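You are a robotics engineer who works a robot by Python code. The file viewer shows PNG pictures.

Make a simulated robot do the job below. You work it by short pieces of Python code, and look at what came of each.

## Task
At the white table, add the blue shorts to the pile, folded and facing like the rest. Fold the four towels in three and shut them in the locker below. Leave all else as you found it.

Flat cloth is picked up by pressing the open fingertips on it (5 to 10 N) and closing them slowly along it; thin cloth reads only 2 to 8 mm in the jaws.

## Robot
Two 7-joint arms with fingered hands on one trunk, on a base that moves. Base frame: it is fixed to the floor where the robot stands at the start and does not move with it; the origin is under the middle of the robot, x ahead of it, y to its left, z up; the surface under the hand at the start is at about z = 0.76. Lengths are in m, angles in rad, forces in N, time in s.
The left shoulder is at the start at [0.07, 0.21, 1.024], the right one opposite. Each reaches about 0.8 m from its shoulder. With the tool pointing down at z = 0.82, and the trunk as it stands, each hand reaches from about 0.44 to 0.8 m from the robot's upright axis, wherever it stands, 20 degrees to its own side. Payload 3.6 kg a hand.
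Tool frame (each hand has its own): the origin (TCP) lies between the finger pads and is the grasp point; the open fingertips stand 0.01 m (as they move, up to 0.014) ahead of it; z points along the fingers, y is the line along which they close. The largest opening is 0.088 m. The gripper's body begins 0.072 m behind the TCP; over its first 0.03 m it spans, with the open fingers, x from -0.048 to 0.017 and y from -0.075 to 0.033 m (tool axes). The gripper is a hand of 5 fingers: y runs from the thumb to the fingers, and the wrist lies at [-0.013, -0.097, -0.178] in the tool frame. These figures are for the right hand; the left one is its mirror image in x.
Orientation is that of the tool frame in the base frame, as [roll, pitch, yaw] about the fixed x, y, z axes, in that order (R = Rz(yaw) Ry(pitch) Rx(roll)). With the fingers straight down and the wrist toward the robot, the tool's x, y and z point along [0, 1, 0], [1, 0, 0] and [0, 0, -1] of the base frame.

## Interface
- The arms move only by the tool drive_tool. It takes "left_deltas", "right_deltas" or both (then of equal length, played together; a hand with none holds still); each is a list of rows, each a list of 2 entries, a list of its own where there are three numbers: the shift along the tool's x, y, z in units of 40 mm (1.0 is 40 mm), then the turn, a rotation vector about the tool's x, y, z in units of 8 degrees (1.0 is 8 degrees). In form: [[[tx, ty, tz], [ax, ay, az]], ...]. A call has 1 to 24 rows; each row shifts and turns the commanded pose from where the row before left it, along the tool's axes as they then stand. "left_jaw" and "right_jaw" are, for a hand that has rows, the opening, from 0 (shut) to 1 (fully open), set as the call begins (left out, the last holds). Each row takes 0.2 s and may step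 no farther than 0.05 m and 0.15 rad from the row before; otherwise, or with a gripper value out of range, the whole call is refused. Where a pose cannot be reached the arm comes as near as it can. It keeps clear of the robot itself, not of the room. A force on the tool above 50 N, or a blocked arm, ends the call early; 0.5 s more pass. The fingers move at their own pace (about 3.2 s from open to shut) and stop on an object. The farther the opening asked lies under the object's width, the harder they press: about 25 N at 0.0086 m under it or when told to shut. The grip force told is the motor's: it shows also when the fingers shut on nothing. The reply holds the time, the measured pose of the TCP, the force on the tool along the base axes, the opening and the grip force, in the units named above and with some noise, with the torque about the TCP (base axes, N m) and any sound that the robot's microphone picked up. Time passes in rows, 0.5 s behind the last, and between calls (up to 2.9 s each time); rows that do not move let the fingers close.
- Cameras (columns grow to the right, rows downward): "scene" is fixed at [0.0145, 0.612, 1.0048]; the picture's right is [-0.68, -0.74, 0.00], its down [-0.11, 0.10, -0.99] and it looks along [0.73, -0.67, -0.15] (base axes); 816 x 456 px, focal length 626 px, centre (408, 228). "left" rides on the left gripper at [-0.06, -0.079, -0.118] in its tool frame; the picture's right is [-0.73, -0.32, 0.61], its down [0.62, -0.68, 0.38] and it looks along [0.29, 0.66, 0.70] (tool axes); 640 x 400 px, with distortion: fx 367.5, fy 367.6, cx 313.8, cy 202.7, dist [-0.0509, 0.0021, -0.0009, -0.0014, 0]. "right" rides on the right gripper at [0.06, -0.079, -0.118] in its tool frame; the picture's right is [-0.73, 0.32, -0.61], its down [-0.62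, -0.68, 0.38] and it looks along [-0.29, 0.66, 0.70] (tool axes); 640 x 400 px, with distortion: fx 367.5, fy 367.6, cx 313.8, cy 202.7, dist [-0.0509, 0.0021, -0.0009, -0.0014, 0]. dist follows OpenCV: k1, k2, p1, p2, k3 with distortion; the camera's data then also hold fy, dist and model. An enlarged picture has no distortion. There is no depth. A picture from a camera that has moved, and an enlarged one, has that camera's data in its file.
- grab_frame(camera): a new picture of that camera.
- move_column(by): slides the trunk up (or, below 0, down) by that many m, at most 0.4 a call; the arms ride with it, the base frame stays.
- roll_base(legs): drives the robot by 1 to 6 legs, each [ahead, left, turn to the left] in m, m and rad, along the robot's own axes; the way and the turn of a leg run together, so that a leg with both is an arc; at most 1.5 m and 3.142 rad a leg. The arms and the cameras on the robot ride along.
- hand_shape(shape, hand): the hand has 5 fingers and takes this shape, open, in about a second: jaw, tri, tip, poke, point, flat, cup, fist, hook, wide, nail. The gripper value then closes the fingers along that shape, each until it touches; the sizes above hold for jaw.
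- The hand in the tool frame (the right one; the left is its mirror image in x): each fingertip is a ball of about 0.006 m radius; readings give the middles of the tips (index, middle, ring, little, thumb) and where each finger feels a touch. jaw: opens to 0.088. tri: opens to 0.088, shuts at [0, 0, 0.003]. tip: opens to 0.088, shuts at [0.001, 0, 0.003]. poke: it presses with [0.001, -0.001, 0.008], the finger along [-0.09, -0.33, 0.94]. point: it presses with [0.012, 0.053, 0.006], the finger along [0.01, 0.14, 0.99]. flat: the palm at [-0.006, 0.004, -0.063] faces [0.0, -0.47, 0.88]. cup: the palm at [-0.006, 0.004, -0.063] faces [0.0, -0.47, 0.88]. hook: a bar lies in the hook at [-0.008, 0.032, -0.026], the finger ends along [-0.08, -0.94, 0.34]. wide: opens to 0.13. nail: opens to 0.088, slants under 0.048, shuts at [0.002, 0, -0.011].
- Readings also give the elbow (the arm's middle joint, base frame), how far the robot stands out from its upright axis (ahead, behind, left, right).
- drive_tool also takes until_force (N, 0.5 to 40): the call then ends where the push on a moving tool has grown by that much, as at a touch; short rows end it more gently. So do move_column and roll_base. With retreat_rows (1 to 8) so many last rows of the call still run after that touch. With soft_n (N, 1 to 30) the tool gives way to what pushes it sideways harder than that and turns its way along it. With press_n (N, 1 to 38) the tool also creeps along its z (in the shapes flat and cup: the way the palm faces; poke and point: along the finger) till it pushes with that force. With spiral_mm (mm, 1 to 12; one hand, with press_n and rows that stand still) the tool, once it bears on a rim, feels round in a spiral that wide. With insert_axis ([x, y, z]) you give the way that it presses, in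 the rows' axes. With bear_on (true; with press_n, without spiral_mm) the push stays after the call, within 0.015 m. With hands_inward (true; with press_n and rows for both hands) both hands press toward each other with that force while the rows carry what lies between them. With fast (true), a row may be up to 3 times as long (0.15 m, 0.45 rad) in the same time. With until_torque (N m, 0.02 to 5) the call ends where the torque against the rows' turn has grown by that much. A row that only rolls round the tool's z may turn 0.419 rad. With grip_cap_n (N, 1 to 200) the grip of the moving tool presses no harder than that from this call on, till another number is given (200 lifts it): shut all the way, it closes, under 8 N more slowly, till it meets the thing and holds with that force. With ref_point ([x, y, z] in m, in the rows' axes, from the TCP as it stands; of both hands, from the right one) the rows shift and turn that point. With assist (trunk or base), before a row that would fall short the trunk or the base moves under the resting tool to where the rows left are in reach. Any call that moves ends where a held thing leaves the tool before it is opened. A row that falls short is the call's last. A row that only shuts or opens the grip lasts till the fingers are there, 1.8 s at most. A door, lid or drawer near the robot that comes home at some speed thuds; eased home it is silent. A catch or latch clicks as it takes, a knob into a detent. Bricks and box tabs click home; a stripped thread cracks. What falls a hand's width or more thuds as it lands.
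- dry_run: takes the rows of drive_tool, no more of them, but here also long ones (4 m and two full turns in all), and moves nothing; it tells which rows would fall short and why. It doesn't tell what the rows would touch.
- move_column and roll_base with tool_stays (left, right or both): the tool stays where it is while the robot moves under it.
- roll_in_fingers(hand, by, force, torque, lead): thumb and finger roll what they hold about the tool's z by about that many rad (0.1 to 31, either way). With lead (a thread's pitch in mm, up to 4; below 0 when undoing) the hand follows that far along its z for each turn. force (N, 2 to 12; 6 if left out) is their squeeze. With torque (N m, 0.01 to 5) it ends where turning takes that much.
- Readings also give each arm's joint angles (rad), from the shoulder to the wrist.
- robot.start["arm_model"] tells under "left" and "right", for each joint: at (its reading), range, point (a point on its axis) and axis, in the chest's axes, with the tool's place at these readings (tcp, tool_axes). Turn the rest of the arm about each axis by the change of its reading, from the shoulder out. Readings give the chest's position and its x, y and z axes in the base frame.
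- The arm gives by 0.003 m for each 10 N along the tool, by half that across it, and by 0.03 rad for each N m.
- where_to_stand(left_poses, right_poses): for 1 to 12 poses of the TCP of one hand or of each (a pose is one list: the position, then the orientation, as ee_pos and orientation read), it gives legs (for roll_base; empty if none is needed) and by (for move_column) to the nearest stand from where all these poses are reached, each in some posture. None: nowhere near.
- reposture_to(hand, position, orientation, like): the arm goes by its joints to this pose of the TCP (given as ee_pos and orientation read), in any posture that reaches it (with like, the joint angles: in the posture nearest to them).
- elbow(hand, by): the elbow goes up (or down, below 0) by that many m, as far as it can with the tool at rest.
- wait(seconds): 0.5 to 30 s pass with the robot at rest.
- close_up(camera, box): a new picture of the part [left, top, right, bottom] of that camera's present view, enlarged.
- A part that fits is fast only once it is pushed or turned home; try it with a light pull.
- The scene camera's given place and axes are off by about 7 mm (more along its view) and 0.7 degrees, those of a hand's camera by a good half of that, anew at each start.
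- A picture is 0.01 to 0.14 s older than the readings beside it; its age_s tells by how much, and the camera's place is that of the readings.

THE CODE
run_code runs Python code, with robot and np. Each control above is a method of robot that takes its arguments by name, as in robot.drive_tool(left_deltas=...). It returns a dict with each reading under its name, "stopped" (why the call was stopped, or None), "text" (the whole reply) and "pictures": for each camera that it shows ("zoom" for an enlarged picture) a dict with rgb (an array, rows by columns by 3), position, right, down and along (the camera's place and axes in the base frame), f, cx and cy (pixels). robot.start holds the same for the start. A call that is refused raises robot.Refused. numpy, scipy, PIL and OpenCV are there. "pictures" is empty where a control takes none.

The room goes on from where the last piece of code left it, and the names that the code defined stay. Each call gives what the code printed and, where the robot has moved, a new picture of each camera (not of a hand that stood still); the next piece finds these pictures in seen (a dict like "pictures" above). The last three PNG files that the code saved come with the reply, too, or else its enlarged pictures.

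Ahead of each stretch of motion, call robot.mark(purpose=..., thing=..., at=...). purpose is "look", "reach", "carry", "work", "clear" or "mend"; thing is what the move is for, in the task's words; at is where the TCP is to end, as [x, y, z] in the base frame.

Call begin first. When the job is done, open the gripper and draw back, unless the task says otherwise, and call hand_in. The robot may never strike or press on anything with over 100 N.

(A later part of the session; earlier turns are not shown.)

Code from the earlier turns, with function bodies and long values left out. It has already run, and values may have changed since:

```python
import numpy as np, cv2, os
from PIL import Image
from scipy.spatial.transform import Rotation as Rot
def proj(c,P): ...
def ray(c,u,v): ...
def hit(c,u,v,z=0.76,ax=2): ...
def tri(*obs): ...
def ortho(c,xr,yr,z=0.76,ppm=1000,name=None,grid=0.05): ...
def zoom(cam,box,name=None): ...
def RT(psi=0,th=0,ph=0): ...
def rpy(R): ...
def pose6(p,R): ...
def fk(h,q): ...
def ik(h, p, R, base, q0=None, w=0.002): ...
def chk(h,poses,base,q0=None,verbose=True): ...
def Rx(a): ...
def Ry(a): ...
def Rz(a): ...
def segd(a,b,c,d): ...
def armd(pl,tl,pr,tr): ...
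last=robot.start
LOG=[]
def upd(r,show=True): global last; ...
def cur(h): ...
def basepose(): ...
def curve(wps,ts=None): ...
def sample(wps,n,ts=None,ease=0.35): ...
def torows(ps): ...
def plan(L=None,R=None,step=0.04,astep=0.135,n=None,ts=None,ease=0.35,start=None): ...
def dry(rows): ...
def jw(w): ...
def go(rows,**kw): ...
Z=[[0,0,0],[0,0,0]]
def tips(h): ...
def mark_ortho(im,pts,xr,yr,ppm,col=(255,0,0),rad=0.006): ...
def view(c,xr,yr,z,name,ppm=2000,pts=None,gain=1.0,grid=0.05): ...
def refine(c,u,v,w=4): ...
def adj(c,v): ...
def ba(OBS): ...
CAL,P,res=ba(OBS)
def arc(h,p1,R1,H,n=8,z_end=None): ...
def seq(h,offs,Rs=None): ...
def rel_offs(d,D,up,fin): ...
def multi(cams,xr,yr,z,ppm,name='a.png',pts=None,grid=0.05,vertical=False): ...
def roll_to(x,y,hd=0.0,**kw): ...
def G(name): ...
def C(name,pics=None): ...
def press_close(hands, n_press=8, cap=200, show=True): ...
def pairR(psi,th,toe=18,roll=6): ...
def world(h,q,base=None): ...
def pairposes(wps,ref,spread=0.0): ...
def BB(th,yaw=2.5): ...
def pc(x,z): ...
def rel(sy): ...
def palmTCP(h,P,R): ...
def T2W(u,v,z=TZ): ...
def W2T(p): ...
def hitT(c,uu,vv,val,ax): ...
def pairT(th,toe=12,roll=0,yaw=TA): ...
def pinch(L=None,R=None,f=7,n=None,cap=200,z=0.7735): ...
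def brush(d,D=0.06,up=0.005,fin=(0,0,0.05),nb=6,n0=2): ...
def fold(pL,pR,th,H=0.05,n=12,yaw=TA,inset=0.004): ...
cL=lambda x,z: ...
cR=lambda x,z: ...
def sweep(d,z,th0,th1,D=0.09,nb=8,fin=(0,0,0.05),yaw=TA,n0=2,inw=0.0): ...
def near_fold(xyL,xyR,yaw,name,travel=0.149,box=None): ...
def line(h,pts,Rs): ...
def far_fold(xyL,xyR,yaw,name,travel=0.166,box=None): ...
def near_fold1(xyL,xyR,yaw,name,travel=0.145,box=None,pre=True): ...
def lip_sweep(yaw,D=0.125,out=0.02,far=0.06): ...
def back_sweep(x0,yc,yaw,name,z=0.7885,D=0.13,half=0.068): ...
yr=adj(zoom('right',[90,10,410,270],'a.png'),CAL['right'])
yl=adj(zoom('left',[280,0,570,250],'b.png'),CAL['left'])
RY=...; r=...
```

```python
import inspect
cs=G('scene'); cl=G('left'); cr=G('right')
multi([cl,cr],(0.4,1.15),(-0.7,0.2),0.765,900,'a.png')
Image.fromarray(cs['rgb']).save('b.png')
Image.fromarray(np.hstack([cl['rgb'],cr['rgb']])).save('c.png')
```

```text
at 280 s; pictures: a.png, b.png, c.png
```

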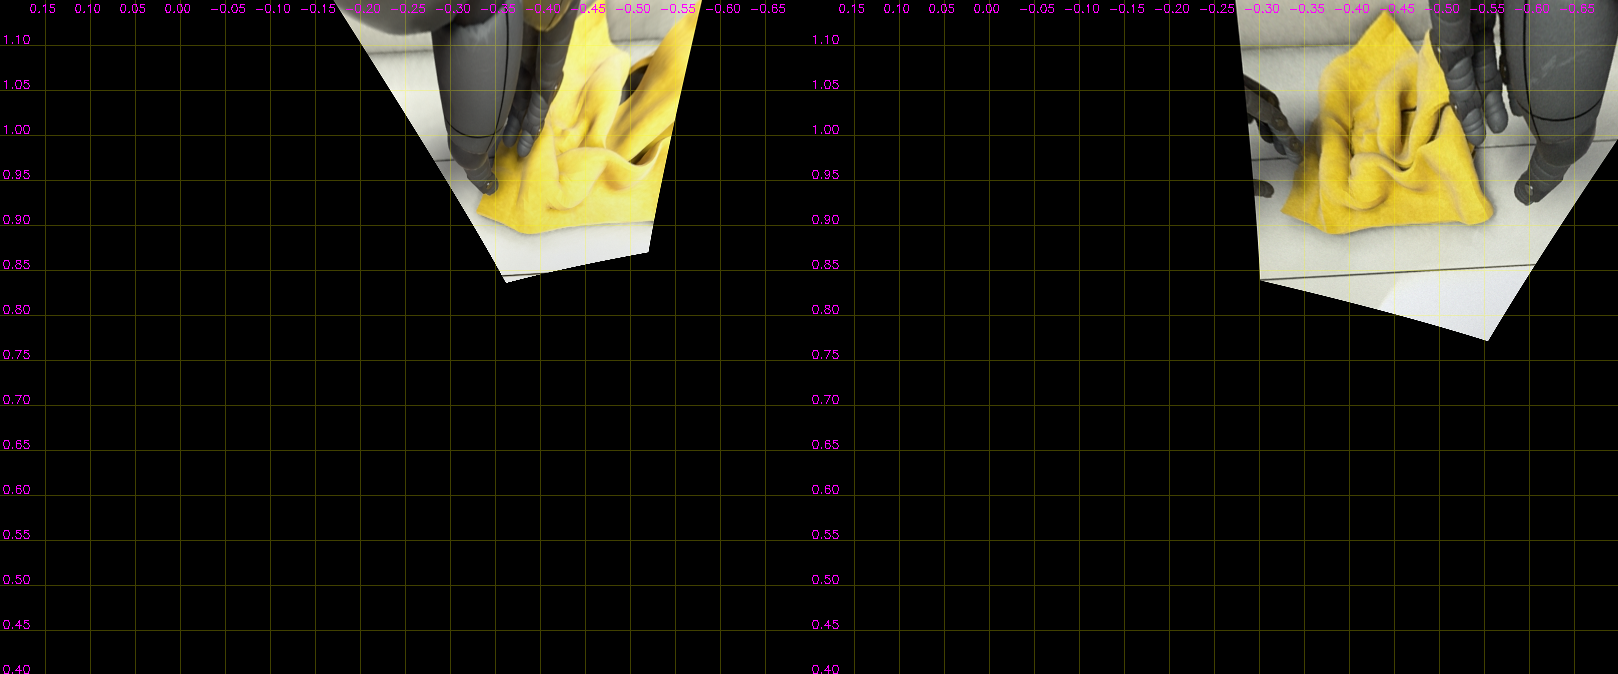

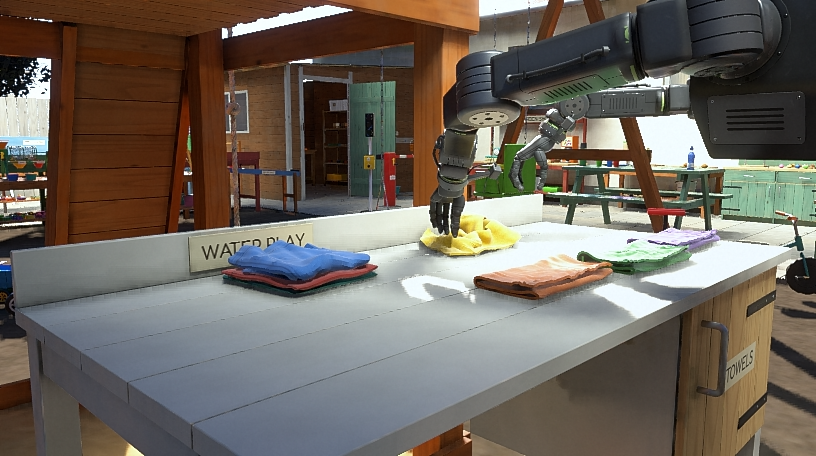

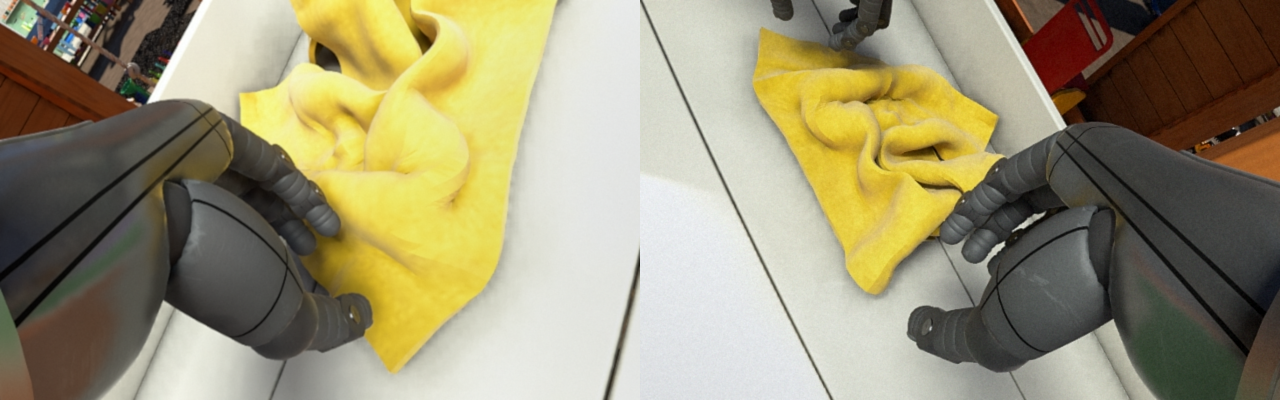

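```python
robot.mark(purpose='reach',thing='yellow towel',at=[0.934,-0.358,0.772])
r=pinch(L=([0.934,-0.358],RY),z=0.7745,n=3)
zoom('left',[200,150,520,400],'a.png'); zoom('right',[60,0,320,170],'b.png')
print(r['left_elbow'],r['right_elbow'])
```

```text
t 281.4 stop=None base=[0.2829, -0.3992, 0.037] chest=[0.2844, -0.4011, 1.1377]
  left [0.9347, -0.3587, 0.7726] F [-0.3, 0.7, 10.5] w 0.0256 g 0.2 q [1.307, 0.222, -1.761, 0.939, 1.395, -0.576, 0.168]
  right [0.8842, -0.5595, 0.8998] F [-0.3, -0.2, -0.6] w 0.0313 g 0.0 q [1.393, 0.829, -1.478, 1.569, 1.347, -0.967, 0.264]
   left_mean force: [0.07, -0.12, 10.53] | right_mean force: [-0.06, -0.01, -0.4] | left joints allow a turn about the tool's z of: [0.0, 0.0] | stands out: [0.71, 0.27, 0.32, 0.49]
t 284.5 stop=None base=[0.2829, -0.3992, 0.037] chest=[0.2851, -0.4011, 1.1377]
  left [0.9345, -0.3584, 0.7734] F [-0.1, 0.5, 7.7] w 0.0 g 24.8 q [1.309, 0.225, -1.759, 0.948, 1.388, -0.579, 0.173]
  right [0.8845, -0.5594, 0.8999] F [-0.3, 0.0, -0.2] w 0.0313 g 0.0 q [1.395, 0.829, -1.478, 1.571, 1.347, -0.967, 0.264]
   left_mean force: [-1.22, -0.09, 7.06] | right_mean force: [-0.28, -0.07, -0.38] | left joints allow a turn about the tool's z of: [0.0, 0.0] | stands out: [0.7, 0.27, 0.32, 0.49]
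left gap index/middle [0.001 0.004] thumb [-0.001 -0.009  0.003] index [-0.004  0.004  0.004]
[0.635, -0.134, 1.054] [0.595, -0.804, 1.1]
at 285 s; pictures: scene, left, a.png, b.png
```

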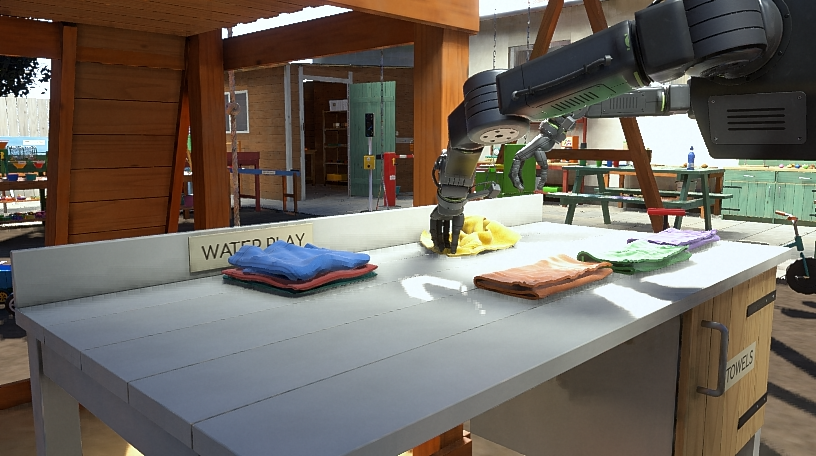

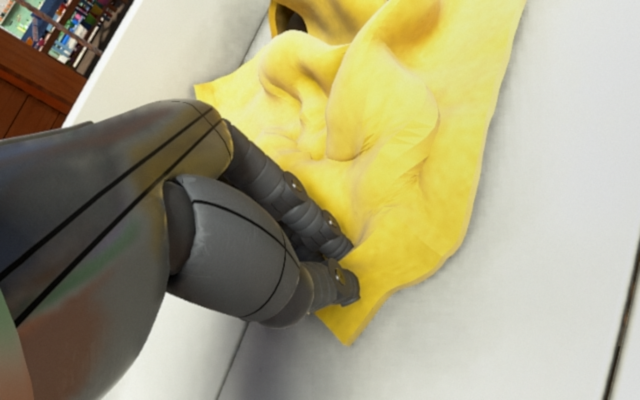

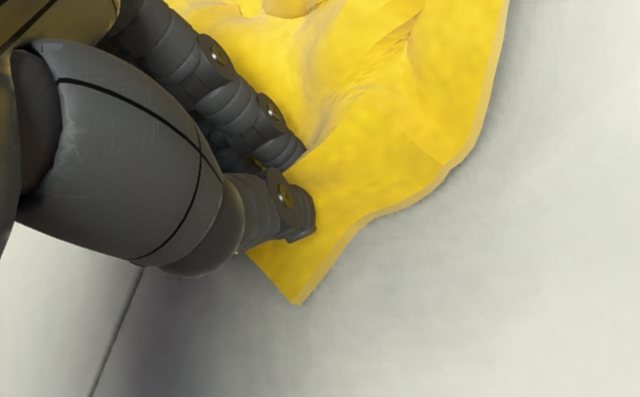

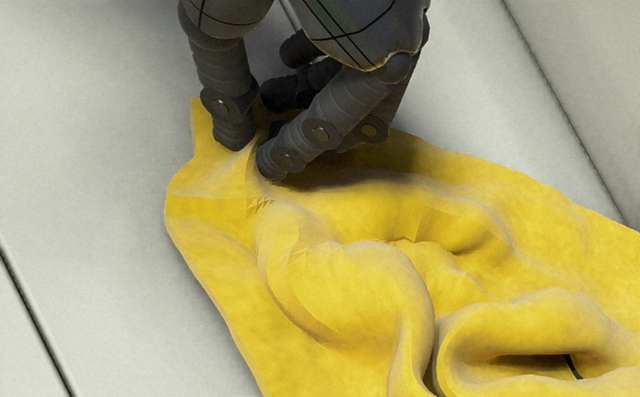

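```python
pl,_=cur('left')
Lw=[(pl+[-0.008,0.005,0.012],RY),([0.87,-0.315,0.79],RT(-35)),([0.775,-0.245,0.787],RT(-35))]
pr,Rr=cur('right')
Rw=[(pr+[0.002,0.005,0],Rr),([0.905,-0.50,0.895],RT(40)),([0.925,-0.41,0.875],RT(50))]
rows,ps=plan(L=Lw,R=Rw,n=12,ts=[0,0.12,0.5,1],ease=0.3)
d=dry(rows)
if 'every row is in reach' in d['text']:
    robot.mark(purpose='work',thing='yellow towel',at=[0.775,-0.245,0.787])
    r=go(rows,right_jaw=jw(0.028))
    print(r['left_elbow'],r['right_elbow'])
    cs=G('scene'); cl=G('left'); cr=G('right')
    multi([cl,cr],(0.68,1.12),(-0.65,-0.15),0.768,1400,'a.png')
    zoom('scene',[340,170,620,310],'b.png')
```

```text
dry 12 every row is in reach
left fingertips at the last pose, as now bent (base frame): [[0.775, -0.252, 0.781], [0.783, -0.241, 0.781], [0.786, -0.226, 0.785], [0.795, -0.216, 0.795], [0.767, -0.24, 0.782]]
right fingertips at the last pose, as now bent (base frame): [[0.934, -0.391, 0.872], [0.945, -0.4, 0.872], [0.956, -0.409, 0.875], [0.967, -0.415, 0.885], [0.91, -0.427, 0.873]]
t 288.1 stop=None base=[0.2829, -0.3992, 0.037] chest=[0.2859, -0.3997, 1.1352]
  left [0.7748, -0.2451, 0.7846] F [0.0, 0.0, 0.5] w 0.0 g 25.2 q [1.328, 0.881, -1.831, 1.901, 0.815, -0.654, 0.726]
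  right [0.9247, -0.4099, 0.8745] F [0.2, -0.1, 0.0] w 0.0279 g 0.1 q [1.358, 0.4, -1.468, 1.189, 1.428, -0.871, -0.068]
   left joints allow a turn about the tool's z of: [0.175, -2.793] | right joints allow a turn about the tool's z of: [1.92, -0.698] | stands out: [0.7, 0.27, 0.5, 0.37]
[0.542, 0.04, 1.076] [0.652, -0.688, 1.076]
at 288 s; pictures: scene, right, left, a.png, b.png
```

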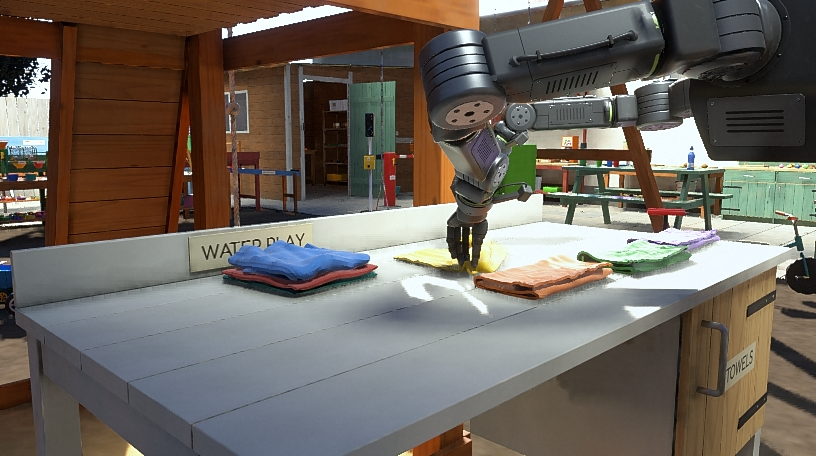

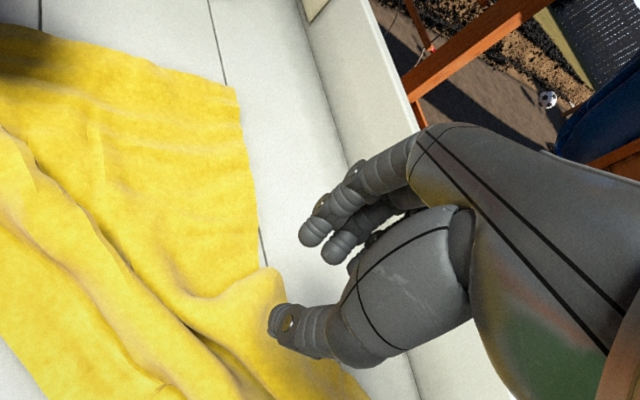

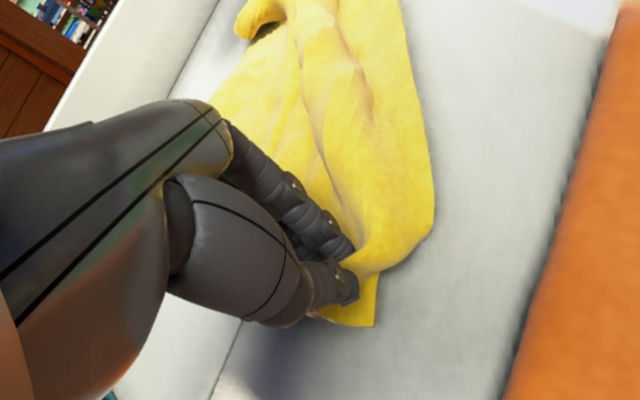

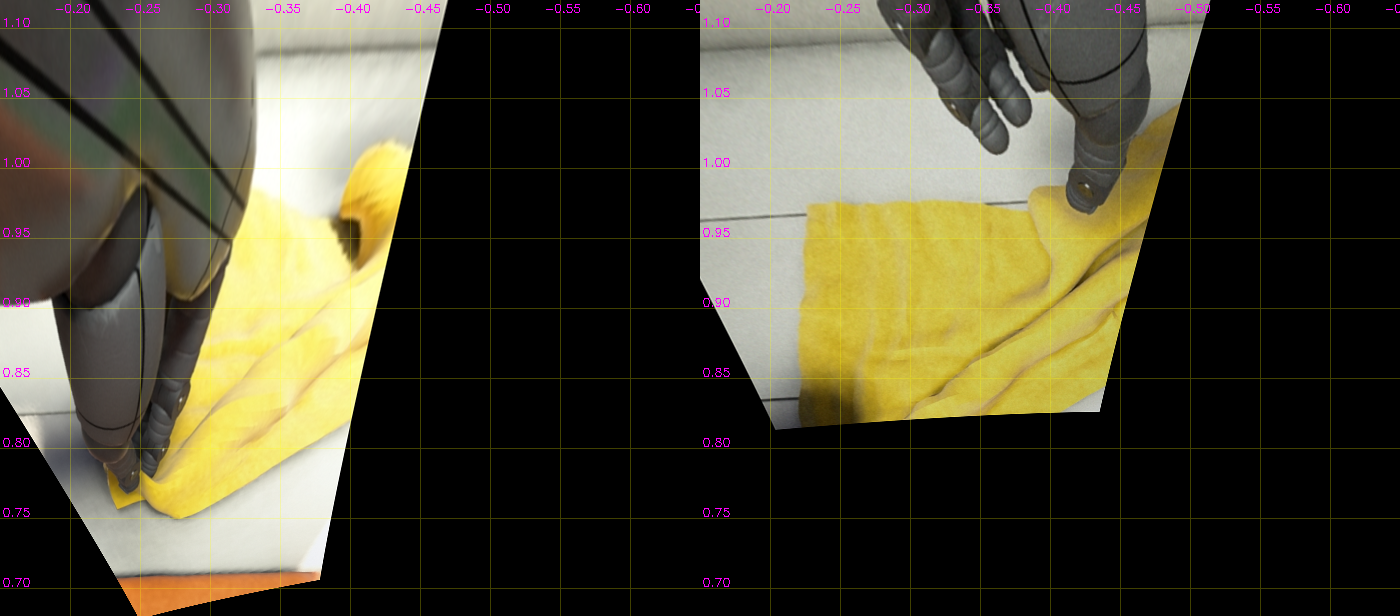

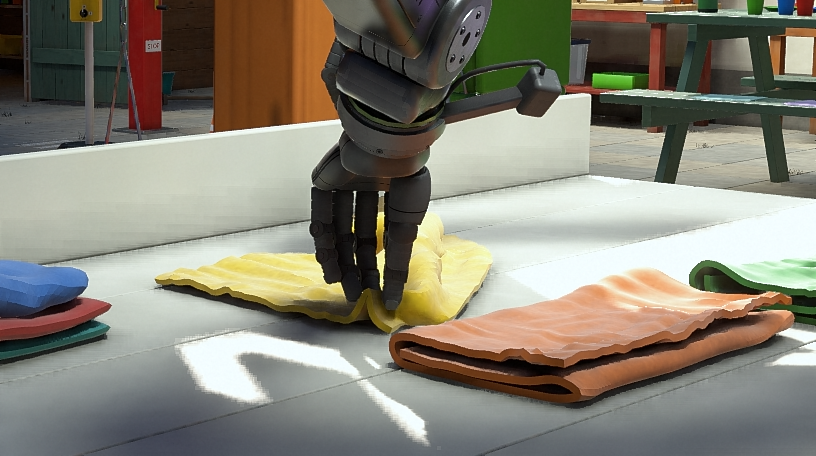

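```python
z=zoom('right',[130,20,330,170],'a.png')
print(hit(cr,235,87,0.766), hit(cr,256,270,0.766), hit(cr,40,38,0.766))
print(robot.start['arm_model']['right'])
```

```text
[ 0.977 -0.224  0.766] [ 0.968 -0.385  0.766] [ 0.836 -0.225  0.766]
{'at': [2.04884, 0.67073, -1.92335, 1.89979, 1.28002, -1.18909, 1.30935], 'range': [[-1.15192, 2.96706], [-0.40143, 2.56563], [-2.56563, 2.56563], [0.03491, 2.51327], [-2.86234, 2.86234], [-1.41372, 1.41372], [-3.00197, 3.00197]], 'point': [[0.0675, -0.1432, 0.0002], [0.0675, -0.2111, 0.0001], [0.1314, -0.2684, 0.0334], [0.3003, -0.3805, 0.11], [0.3645, -0.3072, 0.1056], [0.447, -0.1296, 0.0757], [0.4802, -0.1295, 0.0319]], 'axis': [[0.0, -1.0, -0.0008], [0.4623, 0.0007, -0.8867], [0.6946, -0.6219, 0.3616], [-0.2435, 0.2697, 0.9316], [0.4162, 0.8967, -0.1508], [0.7695, -0.2589, 0.5838], [0.6046, 0.0009, -0.7965]], 'slides': [False, False, False, False, False, False, False], 'tcp': [0.5445, -0.1168, -0.1017], 'tool_axes': [[-0.0002, 1.0, 0.0009], [1.0, 0.0002, 0.0035], [0.0035, 0.0009, -1.0]]}
at 288 s; pictures: a.png
```

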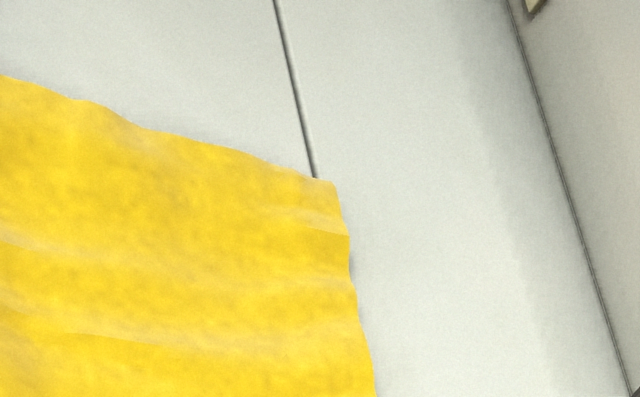

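```python
qr=np.array(last['right_joint angles']); ql=np.array(last['left_joint angles'])
pl,Rl=cur('left')
for base in [(0.30,-0.32,0.16,1.135),(0.31,-0.27,0.10,1.135),(0.31,-0.25,0.056,1.135),(0.31,-0.28,0.2,1.135)]:
    print(base)
    chk('right',[([0.948,-0.255,0.772],RT(65))],base,qr); chk('left',[(pl,Rl)],base,ql)
    b=last['robot x, y, heading']; pr,Rr=cur('right')
    d=Rz(np.degrees(base[2]-b[2])); print('  right rides to',d@(pr-[b[0],b[1],0])+[base[0],base[1],0])
```

```text
(0.3, -0.32, 0.16, 1.135)
right [ 0.948 -0.255  0.772] err 0.000 0.0 q [ 1.17  0.22 -1.38  0.77  1.58 -0.79 -0.6 ] elb [ 0.69 -0.51  1.02] wr [ 0.92 -0.35  0.95]
left [ 0.775 -0.245  0.785] err 0.000 0.0 q [ 1.29  0.53 -1.79  1.81  0.75 -0.79  0.85] elb [0.58 0.07 1.05] wr [ 0.7  -0.18  0.96]
  right rides to [ 0.938 -0.252  0.874]
(0.31, -0.27, 0.1, 1.135)
right [ 0.948 -0.255  0.772] err 0.000 0.0 q [ 1.15  0.29 -1.38  0.88  1.59 -0.81 -0.63] elb [ 0.68 -0.51  1.02] wr [ 0.92 -0.35  0.95]
left [ 0.775 -0.245  0.785] err 0.000 0.0 q [ 1.25  0.48 -1.76  1.85  0.65 -0.9   0.98] elb [0.61 0.09 1.04] wr [ 0.7  -0.18  0.96]
  right rides to [ 0.951 -0.24   0.874]
(0.31, -0.25, 0.056, 1.135)
right [ 0.948 -0.255  0.772] err 0.000 0.0 q [ 1.15  0.25 -1.36  0.83  1.61 -0.83 -0.71] elb [ 0.67 -0.49  1.02] wr [ 0.92 -0.35  0.95]
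left [ 0.775 -0.245  0.785] err 0.000 0.0 q [ 1.24  0.48 -1.75  1.86  0.62 -0.94  1.03] elb [0.63 0.09 1.04] wr [ 0.7  -0.18  0.96]
  right rides to [ 0.952 -0.249  0.874]
(0.31, -0.28, 0.2, 1.135)
right [ 0.948 -0.255  0.772] err 0.000 0.0 q [ 1.15  0.46 -1.41  1.04  1.56 -0.76 -0.51] elb [ 0.7  -0.53  1.02] wr [ 0.92 -0.35  0.95]
left [ 0.775 -0.245  0.785] err 0.000 0.0 q [ 1.27  0.38 -1.77  1.77  0.71 -0.86  0.9 ] elb [0.59 0.08 1.04] wr [ 0.7  -0.18  0.96]
  right rides to [ 0.945 -0.186  0.875]
at 288 s; pictures: none, as the robot has not moved
```

```python
robot.mark(purpose='reach',thing='yellow towel',at=[0.948,-0.255,0.772])
r=roll_to(0.307,-0.262,0.056,tool_stays='left')
RYr=RT(65)
rows,ps=plan(R=[([0.946,-0.256,0.803],RYr)],step=0.02,ease=0.3)
d=dry(rows)
if not r['stopped'] and 'every row is in reach' in d['text']:
    r=go(rows,right_jaw=jw(0.028))
    cr=G('right'); t=tips('right'); print(t.round(3))
    multi([cr],(0.84,1.06),(-0.40,-0.16),0.766,2600,'a.png',pts=t)
    zoom('scene',[340,170,620,310],'b.png')
```

```text
t 291.7 stop=None base=[0.3052, -0.2615, 0.055] chest=[0.3078, -0.2639, 1.1356]
  left [0.7742, -0.2472, 0.7846] F [-0.1, 0.7, 0.8] w 0.0 g 24.7 q [1.251, 0.503, -1.761, 1.874, 0.634, -0.923, 1.025]
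  right [0.9463, -0.2625, 0.875] F [0.7, -0.2, 0.3] w 0.0279 g 0.1 q [1.358, 0.401, -1.47, 1.194, 1.426, -0.871, -0.065]
   stands out: [0.7, 0.27, 0.4, 0.37]
dry 5 every row is in reach
right fingertips at the last pose, as now bent (base frame): [[0.95, -0.235, 0.8], [0.963, -0.241, 0.8], [0.975, -0.247, 0.803], [0.987, -0.25, 0.813], [0.938, -0.273, 0.8]]
t 293.2 stop=None base=[0.3051, -0.2615, 0.055] chest=[0.3081, -0.2636, 1.1356]
  left [0.7742, -0.2471, 0.7847] F [0.1, 0.7, 0.9] w 0.0 g 24.9 q [1.251, 0.503, -1.761, 1.874, 0.634, -0.925, 1.025]
  right [0.9458, -0.2555, 0.8028] F [0.0, -0.2, 0.2] w 0.0279 g 0.1 q [1.21, 0.286, -1.386, 0.925, 1.595, -0.855, -0.592]
   right joints allow a turn about the tool's z of: [2.094, -0.349] | stands out: [0.7, 0.27, 0.4, 0.34]
[[ 0.95  -0.235  0.799]
 [ 0.962 -0.241  0.799]
 [ 0.975 -0.247  0.803]
 [ 0.987 -0.251  0.813]
 [ 0.937 -0.274  0.799]]
at 293 s; pictures: scene, right, a.png, b.png
```

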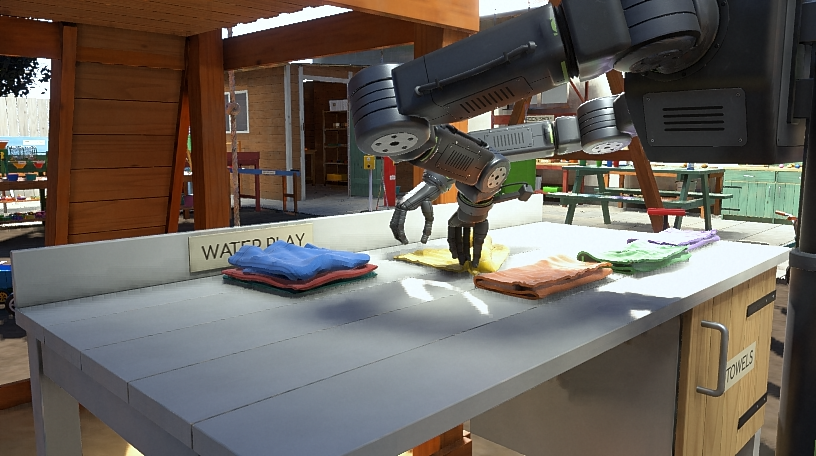

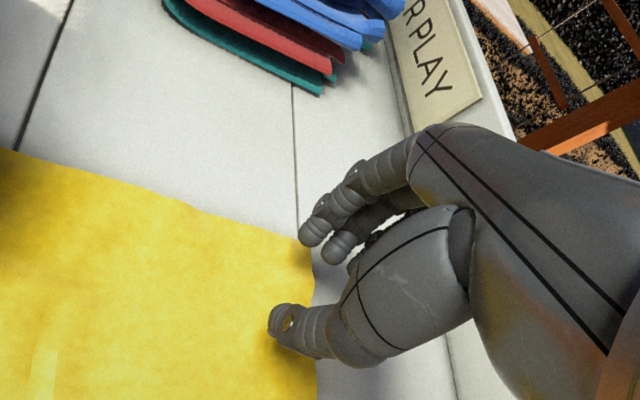

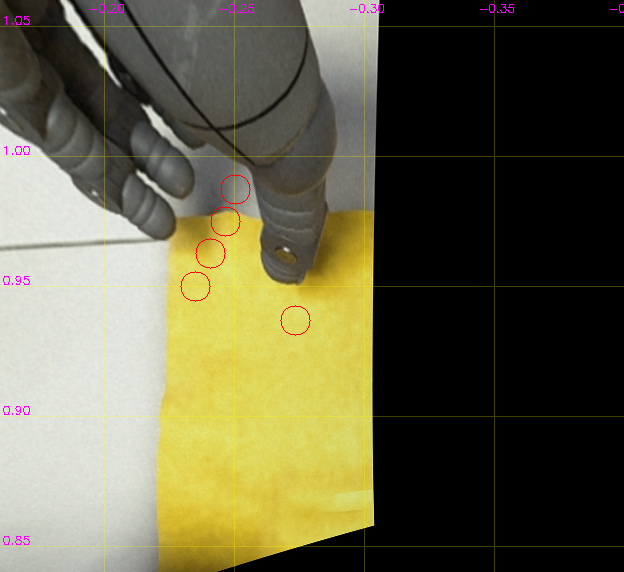

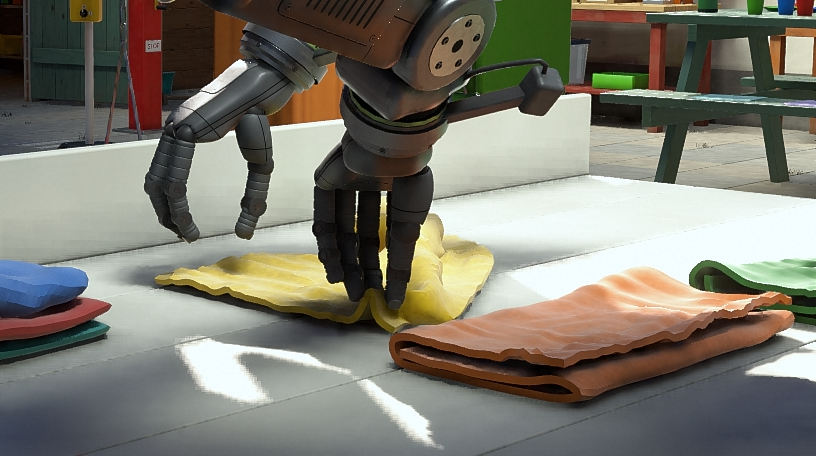

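```python
r=pinch(R=([0.947,-0.256],RYr),z=0.7745,n=3)
zoom('right',[180,130,460,400],'a.png'); zoom('scene',[340,170,620,310],'b.png')
```

```text
t 295.0 stop=None base=[0.3052, -0.2615, 0.055] chest=[0.3064, -0.2639, 1.1356]
  left [0.7736, -0.2473, 0.785] F [0.2, 0.5, 0.6] w 0.0 g 24.8 q [1.251, 0.503, -1.761, 1.871, 0.635, -0.923, 1.023]
  right [0.9474, -0.2558, 0.772] F [0.8, -1.3, 10.6] w 0.0267 g 0.0 q [1.157, 0.232, -1.36, 0.81, 1.602, -0.826, -0.7]
   left_mean force: [0.14, 0.2, 0.63] | right_mean force: [0.52, -1.06, 11.89] | right joints allow a turn about the tool's z of: [2.094, -0.175] | stands out: [0.7, 0.27, 0.4, 0.32]
t 298.2 stop=None base=[0.3052, -0.2615, 0.055] chest=[0.3072, -0.2638, 1.1356]
  left [0.774, -0.2472, 0.785] F [0.9, 0.2, 0.8] w 0.0 g 25.2 q [1.251, 0.503, -1.761, 1.873, 0.635, -0.923, 1.023]
  right [0.9476, -0.2563, 0.7707] F [0.9, -1.0, 7.2] w 0.0 g 24.5 q [1.155, 0.232, -1.358, 0.812, 1.6, -0.826, -0.7]
   left_mean force: [0.74, 0.41, 0.62] | right_mean force: [0.32, -0.8, 5.82] | right joints allow a turn about the tool's z of: [2.094, -0.175] | stands out: [0.7, 0.27, 0.4, 0.32]
right gap index/middle [-0.004 -0.006] thumb [-0.002  0.     0.001] index [ 0.005 -0.003  0.002]
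at 298 s; pictures: scene, right, a.png, b.png
```

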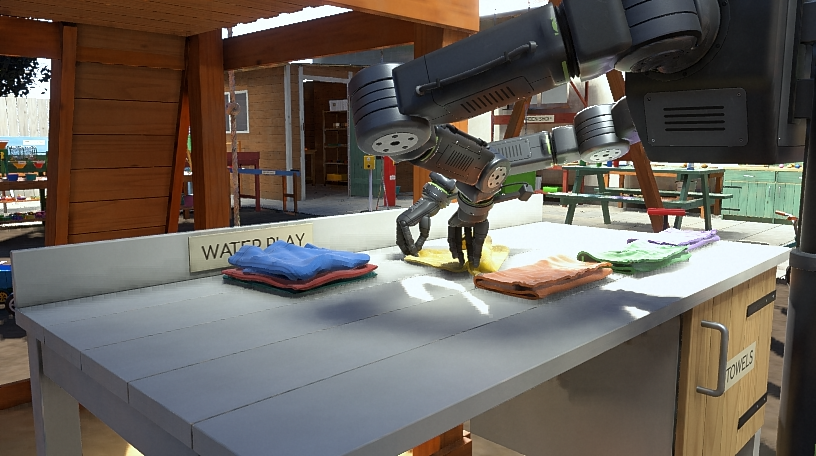

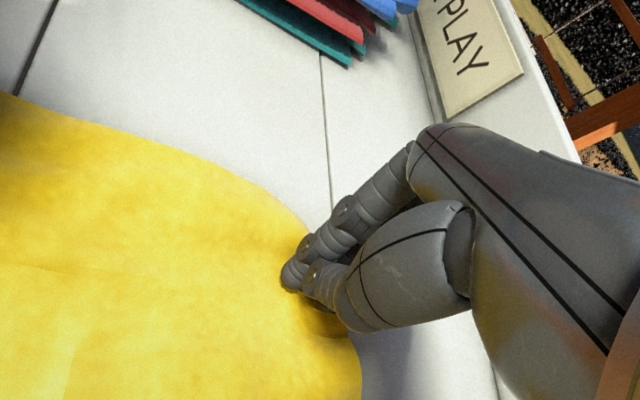

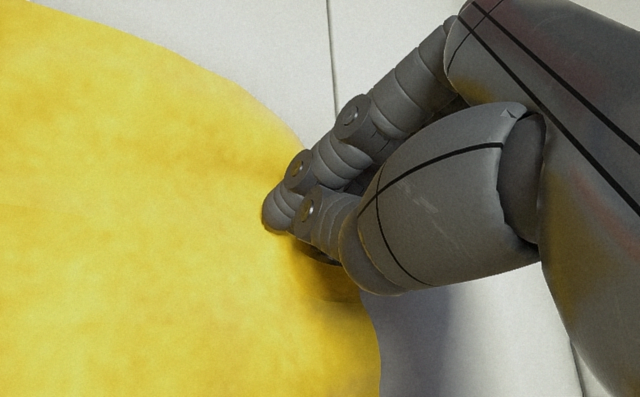

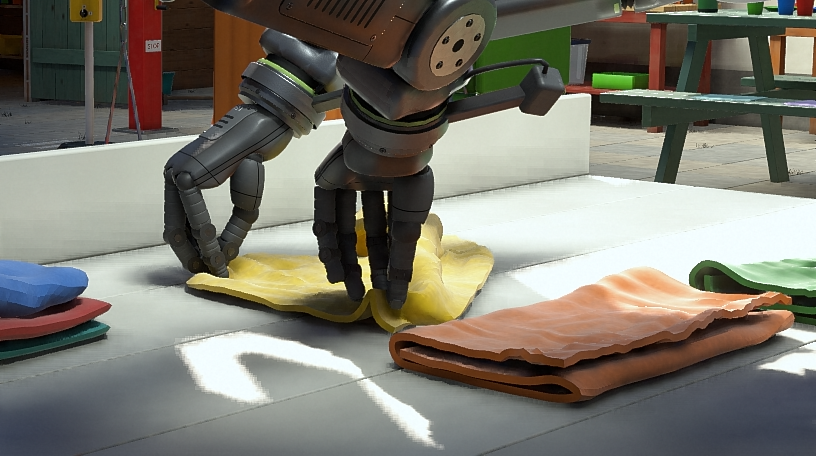

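```python
print(last['right_fingertips']); print([l for l in last['text'].split('\n') if 'touch' in l or 'finger' in l])
zoom('right',[260,220,400,350],'a.png'); zoom('scene',[385,225,465,280],'b.png')
Image.fromarray(G('left')['rgb']).save('c.png')
# earlier successful pinches for comparison
for r in LOG:
    if r.get('right_grasp_force',0)>15 and 'right_fingertips' in r:
        t=np.array(r['right_fingertips']); print(round(r['time_s'],1),r['right_width'],(np.linalg.norm(t[:3]-t[4],axis=1)-0.012).round(4),t[4],t[0])
```

```text
[[0.0054, -0.0031, 0.0018], [-0.0082, 0.0016, 0.002], [-0.0224, -0.0009, 0.0007], [-0.0367, 0.0007, -0.0097], [-0.0022, 0.0, 0.0005]]
['left_fingertips: [[-0.0063, 0.004, 0.0044], [0.0054, 0.0053, 0.0044], [0.0233, -0.0026, 0.0001], [0.0359, 0.0002, -0.0102], [-0.0007, -0.0088, 0.0034]]', 'right_fingertips: [[0.0054, -0.0031, 0.0018], [-0.0082, 0.0016, 0.002], [-0.0224, -0.0009, 0.0007], [-0.0367, 0.0007, -0.0097], [-0.0022, 0.0, 0.0005]]']
14.3 0.0 [0.001 0.002 0.01 ] [-0.003 -0.011  0.003] [0.005 0.    0.003]
18.5 0.0 [0.001 0.001 0.011] [-0.003 -0.01   0.003] [0.005 0.    0.003]
31.8 0.0155 [0.004 0.007 0.017] [ 0.002 -0.001 -0.002] [0.006 0.013 0.002]
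37.6 0.0025 [0.004 0.007 0.017] [ 0.005 -0.003  0.   ] [0.006 0.013 0.005]
42.4 0.0025 [0.004 0.007 0.017] [ 0.005 -0.003  0.   ] [0.006 0.013 0.005]
46.4 0.0025 [0.004 0.007 0.017] [ 0.005 -0.003  0.   ] [0.006 0.013 0.005]
49.4 0.0023 [0.003 0.005 0.017] [ 0.005 -0.002  0.001] [0.006 0.013 0.005]
51.1 0.0023 [0.003 0.005 0.017] [ 0.005 -0.002  0.001] [0.006 0.013 0.005]
93.0 0.0 [0.005 0.008 0.015] [ 0.001 -0.015  0.003] [0.005 0.001 0.003]
96.1 0.0 [0.004 0.005 0.014] [-0.    -0.013  0.003] [0.005 0.002 0.004]
98.2 0.0 [0.004 0.005 0.014] [-0.    -0.013  0.003] [0.005 0.002 0.004]
101.0 0.0 [0.003 0.005 0.015] [ 0.    -0.013  0.004] [0.005 0.002 0.004]
115.3 0.0 [0.005 0.01  0.017] [ 0.001 -0.014  0.001] [0.006 0.002 0.004]
118.7 0.0 [0.004 0.009 0.017] [ 0.003 -0.012  0.002] [0.006 0.003 0.004]
125.5 0.0 [0.004 0.009 0.015] [ 0.002 -0.011  0.002] [0.007 0.004 0.003]
129.8 0.0 [0.004 0.009 0.015] [ 0.002 -0.011  0.002] [0.007 0.004 0.003]
132.2 0.0 [0.004 0.009 0.015] [ 0.002 -0.011  0.002] [0.007 0.004 0.003]
163.0 0.0 [0.002 0.003 0.012] [ 0.    -0.008  0.003] [0.006 0.005 0.004]
166.0 0.0 [0.002 0.003 0.012] [ 0.    -0.008  0.003] [0.006 0.005 0.004]
183.9 0.0 [0.002 0.003 0.013] [ 0.    -0.007  0.004] [0.006 0.005 0.004]
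187.6 0.0 [0.002 0.003 0.012] [-0.001 -0.007  0.003] [0.004 0.006 0.005]
199.5 0.0 [0.003 0.003 0.011] [-0.001 -0.008  0.004] [0.005 0.005 0.004]
202.5 0.0 [0.002 0.003 0.011] [-0.001 -0.008  0.004] [0.005 0.005 0.004]
223.0 0.0 [0.001 0.003 0.013] [ 0.001 -0.008  0.004] [0.006 0.004 0.004]
226.5 0.0 [0.002 0.003 0.012] [ 0.    -0.009  0.003] [0.006 0.004 0.004]
239.7 0.0015 [0.002 0.003 0.011] [-0.001 -0.003 -0.   ] [0.007 0.008 0.004]
243.0 0.0008 [0.002 0.001 0.01 ] [-0.001 -0.002  0.001] [0.005 0.009 0.005]
256.6 0.0 [0.002 0.002 0.012] [ 0.    -0.007  0.003] [0.005 0.006 0.003]
260.5 0.0 [0.001 0.001 0.011] [ 0.    -0.006  0.003] [0.005 0.006 0.003]
298.2 0.0 [-0.004 -0.006  0.008] [-0.002  0.     0.001] [ 0.005 -0.003  0.002]
at 298 s; pictures: a.png, b.png, c.png
```

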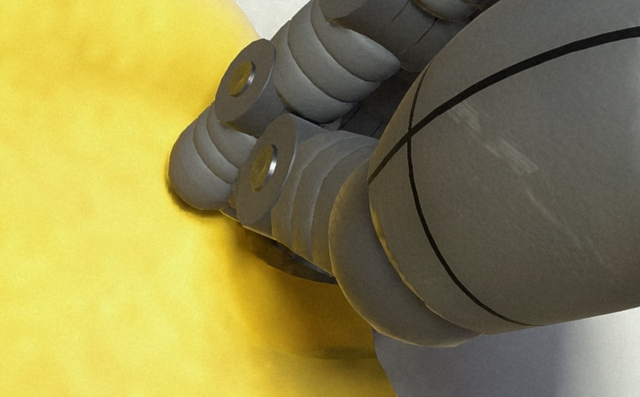

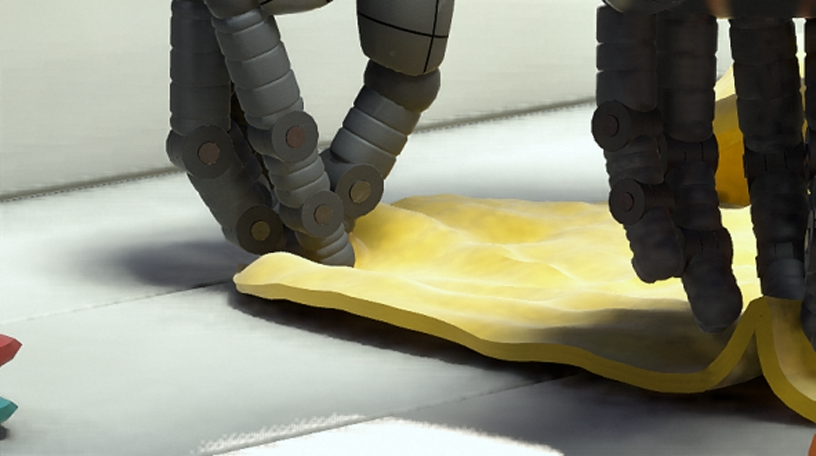

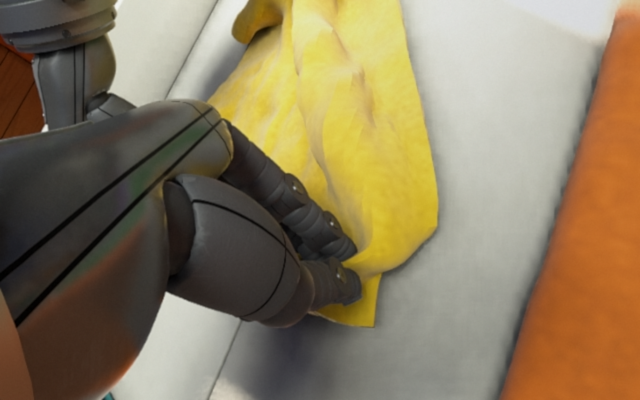

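```python
pr,Rr=cur('right'); print(np.degrees(Rot.from_matrix(RYr.T@Rr).as_rotvec()))
for r in LOG[-6:]:
    print(r['time_s'],np.degrees(Rot.from_matrix(RYr.T@Rot.from_euler('xyz',r['right_orientation']).as_matrix()).as_rotvec()).round(2),r['right_moment'],r['right_fingertips'][0],r['right_fingertips'][4])
robot.mark(purpose='mend',thing='yellow towel',at=[0.944,-0.262,0.80])
rows,ps=plan(R=[([0.944,-0.262,0.80],RYr)],n=3,ease=0.2)
r=go({k:v+[Z]*2 for k,v in rows.items()},right_jaw=jw(0.034))
cr=G('right'); t=tips('right'); print(t.round(3))
multi([cr],(0.84,1.06),(-0.40,-0.16),0.766,2600,'a.png',pts=t)
zoom('scene',[385,225,465,280],'b.png')
```

```text
[ 0.022 -0.401 -0.386]
284.5 [ 3.5   3.45 32.68] [0.01, -0.05, -0.04] [0.0048, 0.0206, 0.0028] [-0.0002, -0.0221, 0.0017]
288.1 [ 0.05  0.3  14.57] [-0.01, 0.0, 0.0] [0.0049, 0.0202, 0.0034] [0.0004, -0.0201, 0.0033]
291.7 [ 0.06  0.3  13.59] [0.0, 0.08, 0.03] [0.0049, 0.0202, 0.0034] [0.0004, -0.0201, 0.0033]
293.2 [-0.09  0.17  0.19] [0.0, -0.01, -0.01] [0.0049, 0.0202, 0.0034] [0.0004, -0.0201, 0.0033]
295.0 [-0.09 -0.4  -0.27] [0.05, -0.05, -0.03] [0.0055, 0.019, 0.004] [0.0003, -0.0212, 0.003]
298.2 [ 0.02 -0.4  -0.39] [-0.01, -0.01, 0.01] [0.0054, -0.0031, 0.0018] [-0.0022, 0.0, 0.0005]
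t 299.4 stop=None base=[0.3051, -0.2615, 0.055] chest=[0.308, -0.2638, 1.1356]
  left [0.7742, -0.2471, 0.7849] F [0.1, 0.2, 0.7] w 0.0 g 25.0 q [1.251, 0.504, -1.761, 1.874, 0.635, -0.925, 1.025]
  right [0.9429, -0.2622, 0.7978] F [0.1, -0.6, -0.6] w 0.0342 g 0.1 q [1.187, 0.307, -1.361, 0.951, 1.567, -0.859, -0.59]
   left_mean force: [0.16, 0.34, 0.59] | right_mean force: [-0.25, -0.15, -0.38] | right joints allow a turn about the tool's z of: [2.094, -0.349] | stands out: [0.7, 0.27, 0.4, 0.35]
[[ 0.948 -0.239  0.795]
 [ 0.96  -0.245  0.794]
 [ 0.973 -0.251  0.798]
 [ 0.986 -0.254  0.808]
 [ 0.933 -0.284  0.796]]
at 299 s; pictures: scene, right, a.png, b.png
```

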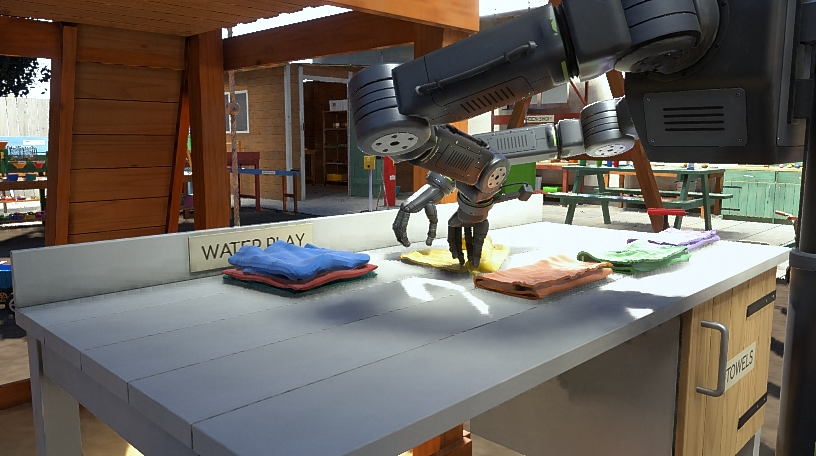

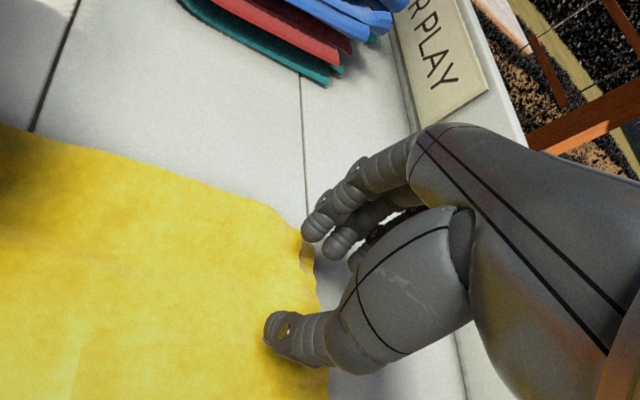

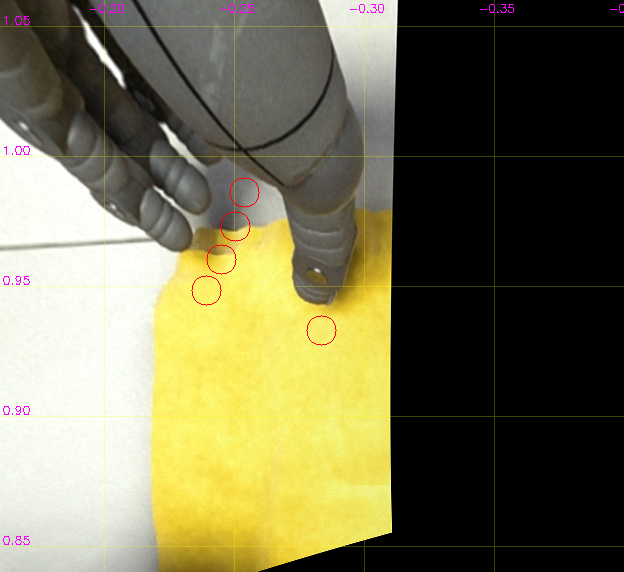

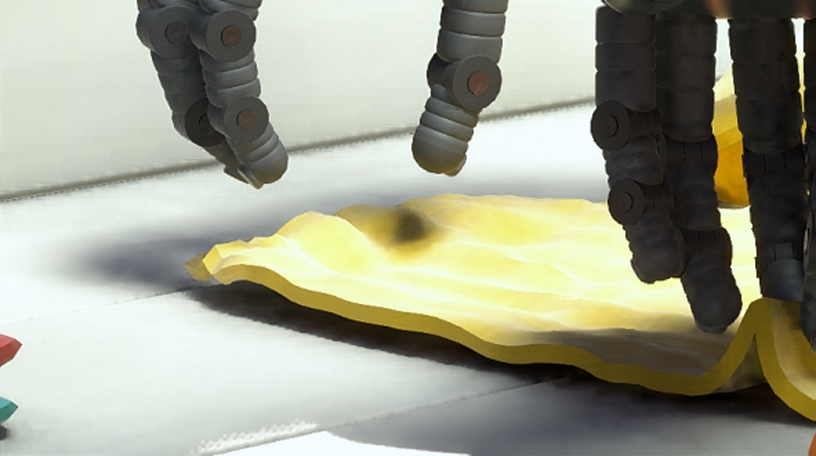

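```python
robot.mark(purpose='mend',thing='yellow towel',at=[0.941,-0.260,0.772])
r=pinch(R=([0.941,-0.260],RYr),z=0.7745,n=3,f=8)
zoom('right',[180,130,460,400],'a.png'); zoom('scene',[385,225,465,280],'b.png')
```

```text
t 301.3 stop=None base=[0.3052, -0.2615, 0.055] chest=[0.3059, -0.264, 1.1356]
  left [0.7734, -0.2473, 0.7852] F [0.2, 0.0, 0.3] w 0.0 g 24.8 q [1.251, 0.503, -1.761, 1.871, 0.637, -0.922, 1.023]
  right [0.9415, -0.2593, 0.7723] F [0.4, -1.5, 13.3] w 0.0313 g 0.1 q [1.143, 0.26, -1.346, 0.866, 1.569, -0.833, -0.654]
   left_mean force: [0.03, -0.09, 0.6] | right_mean force: [0.61, -1.0, 14.48] | right joints allow a turn about the tool's z of: [2.094, -0.349] | stands out: [0.7, 0.27, 0.4, 0.34]
t 305.2 stop=None base=[0.3052, -0.2615, 0.055] chest=[0.3067, -0.264, 1.1356]
  left [0.7737, -0.2473, 0.7852] F [0.3, -0.1, 0.5] w 0.0 g 25.2 q [1.251, 0.503, -1.761, 1.873, 0.635, -0.923, 1.023]
  right [0.9415, -0.2594, 0.7724] F [0.2, -1.9, 8.6] w 0.0 g 25.1 q [1.143, 0.262, -1.346, 0.871, 1.566, -0.834, -0.651]
   left_mean force: [0.2, -0.13, 0.5] | right_mean force: [0.11, -0.85, 7.96] | right joints allow a turn about the tool's z of: [2.094, -0.349] | stands out: [0.69, 0.27, 0.4, 0.34]
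right gap index/middle [0.001 0.002] thumb [-0.001 -0.01   0.003] index [0.005 0.002 0.003]
at 305 s; pictures: scene, right, a.png, b.png
```

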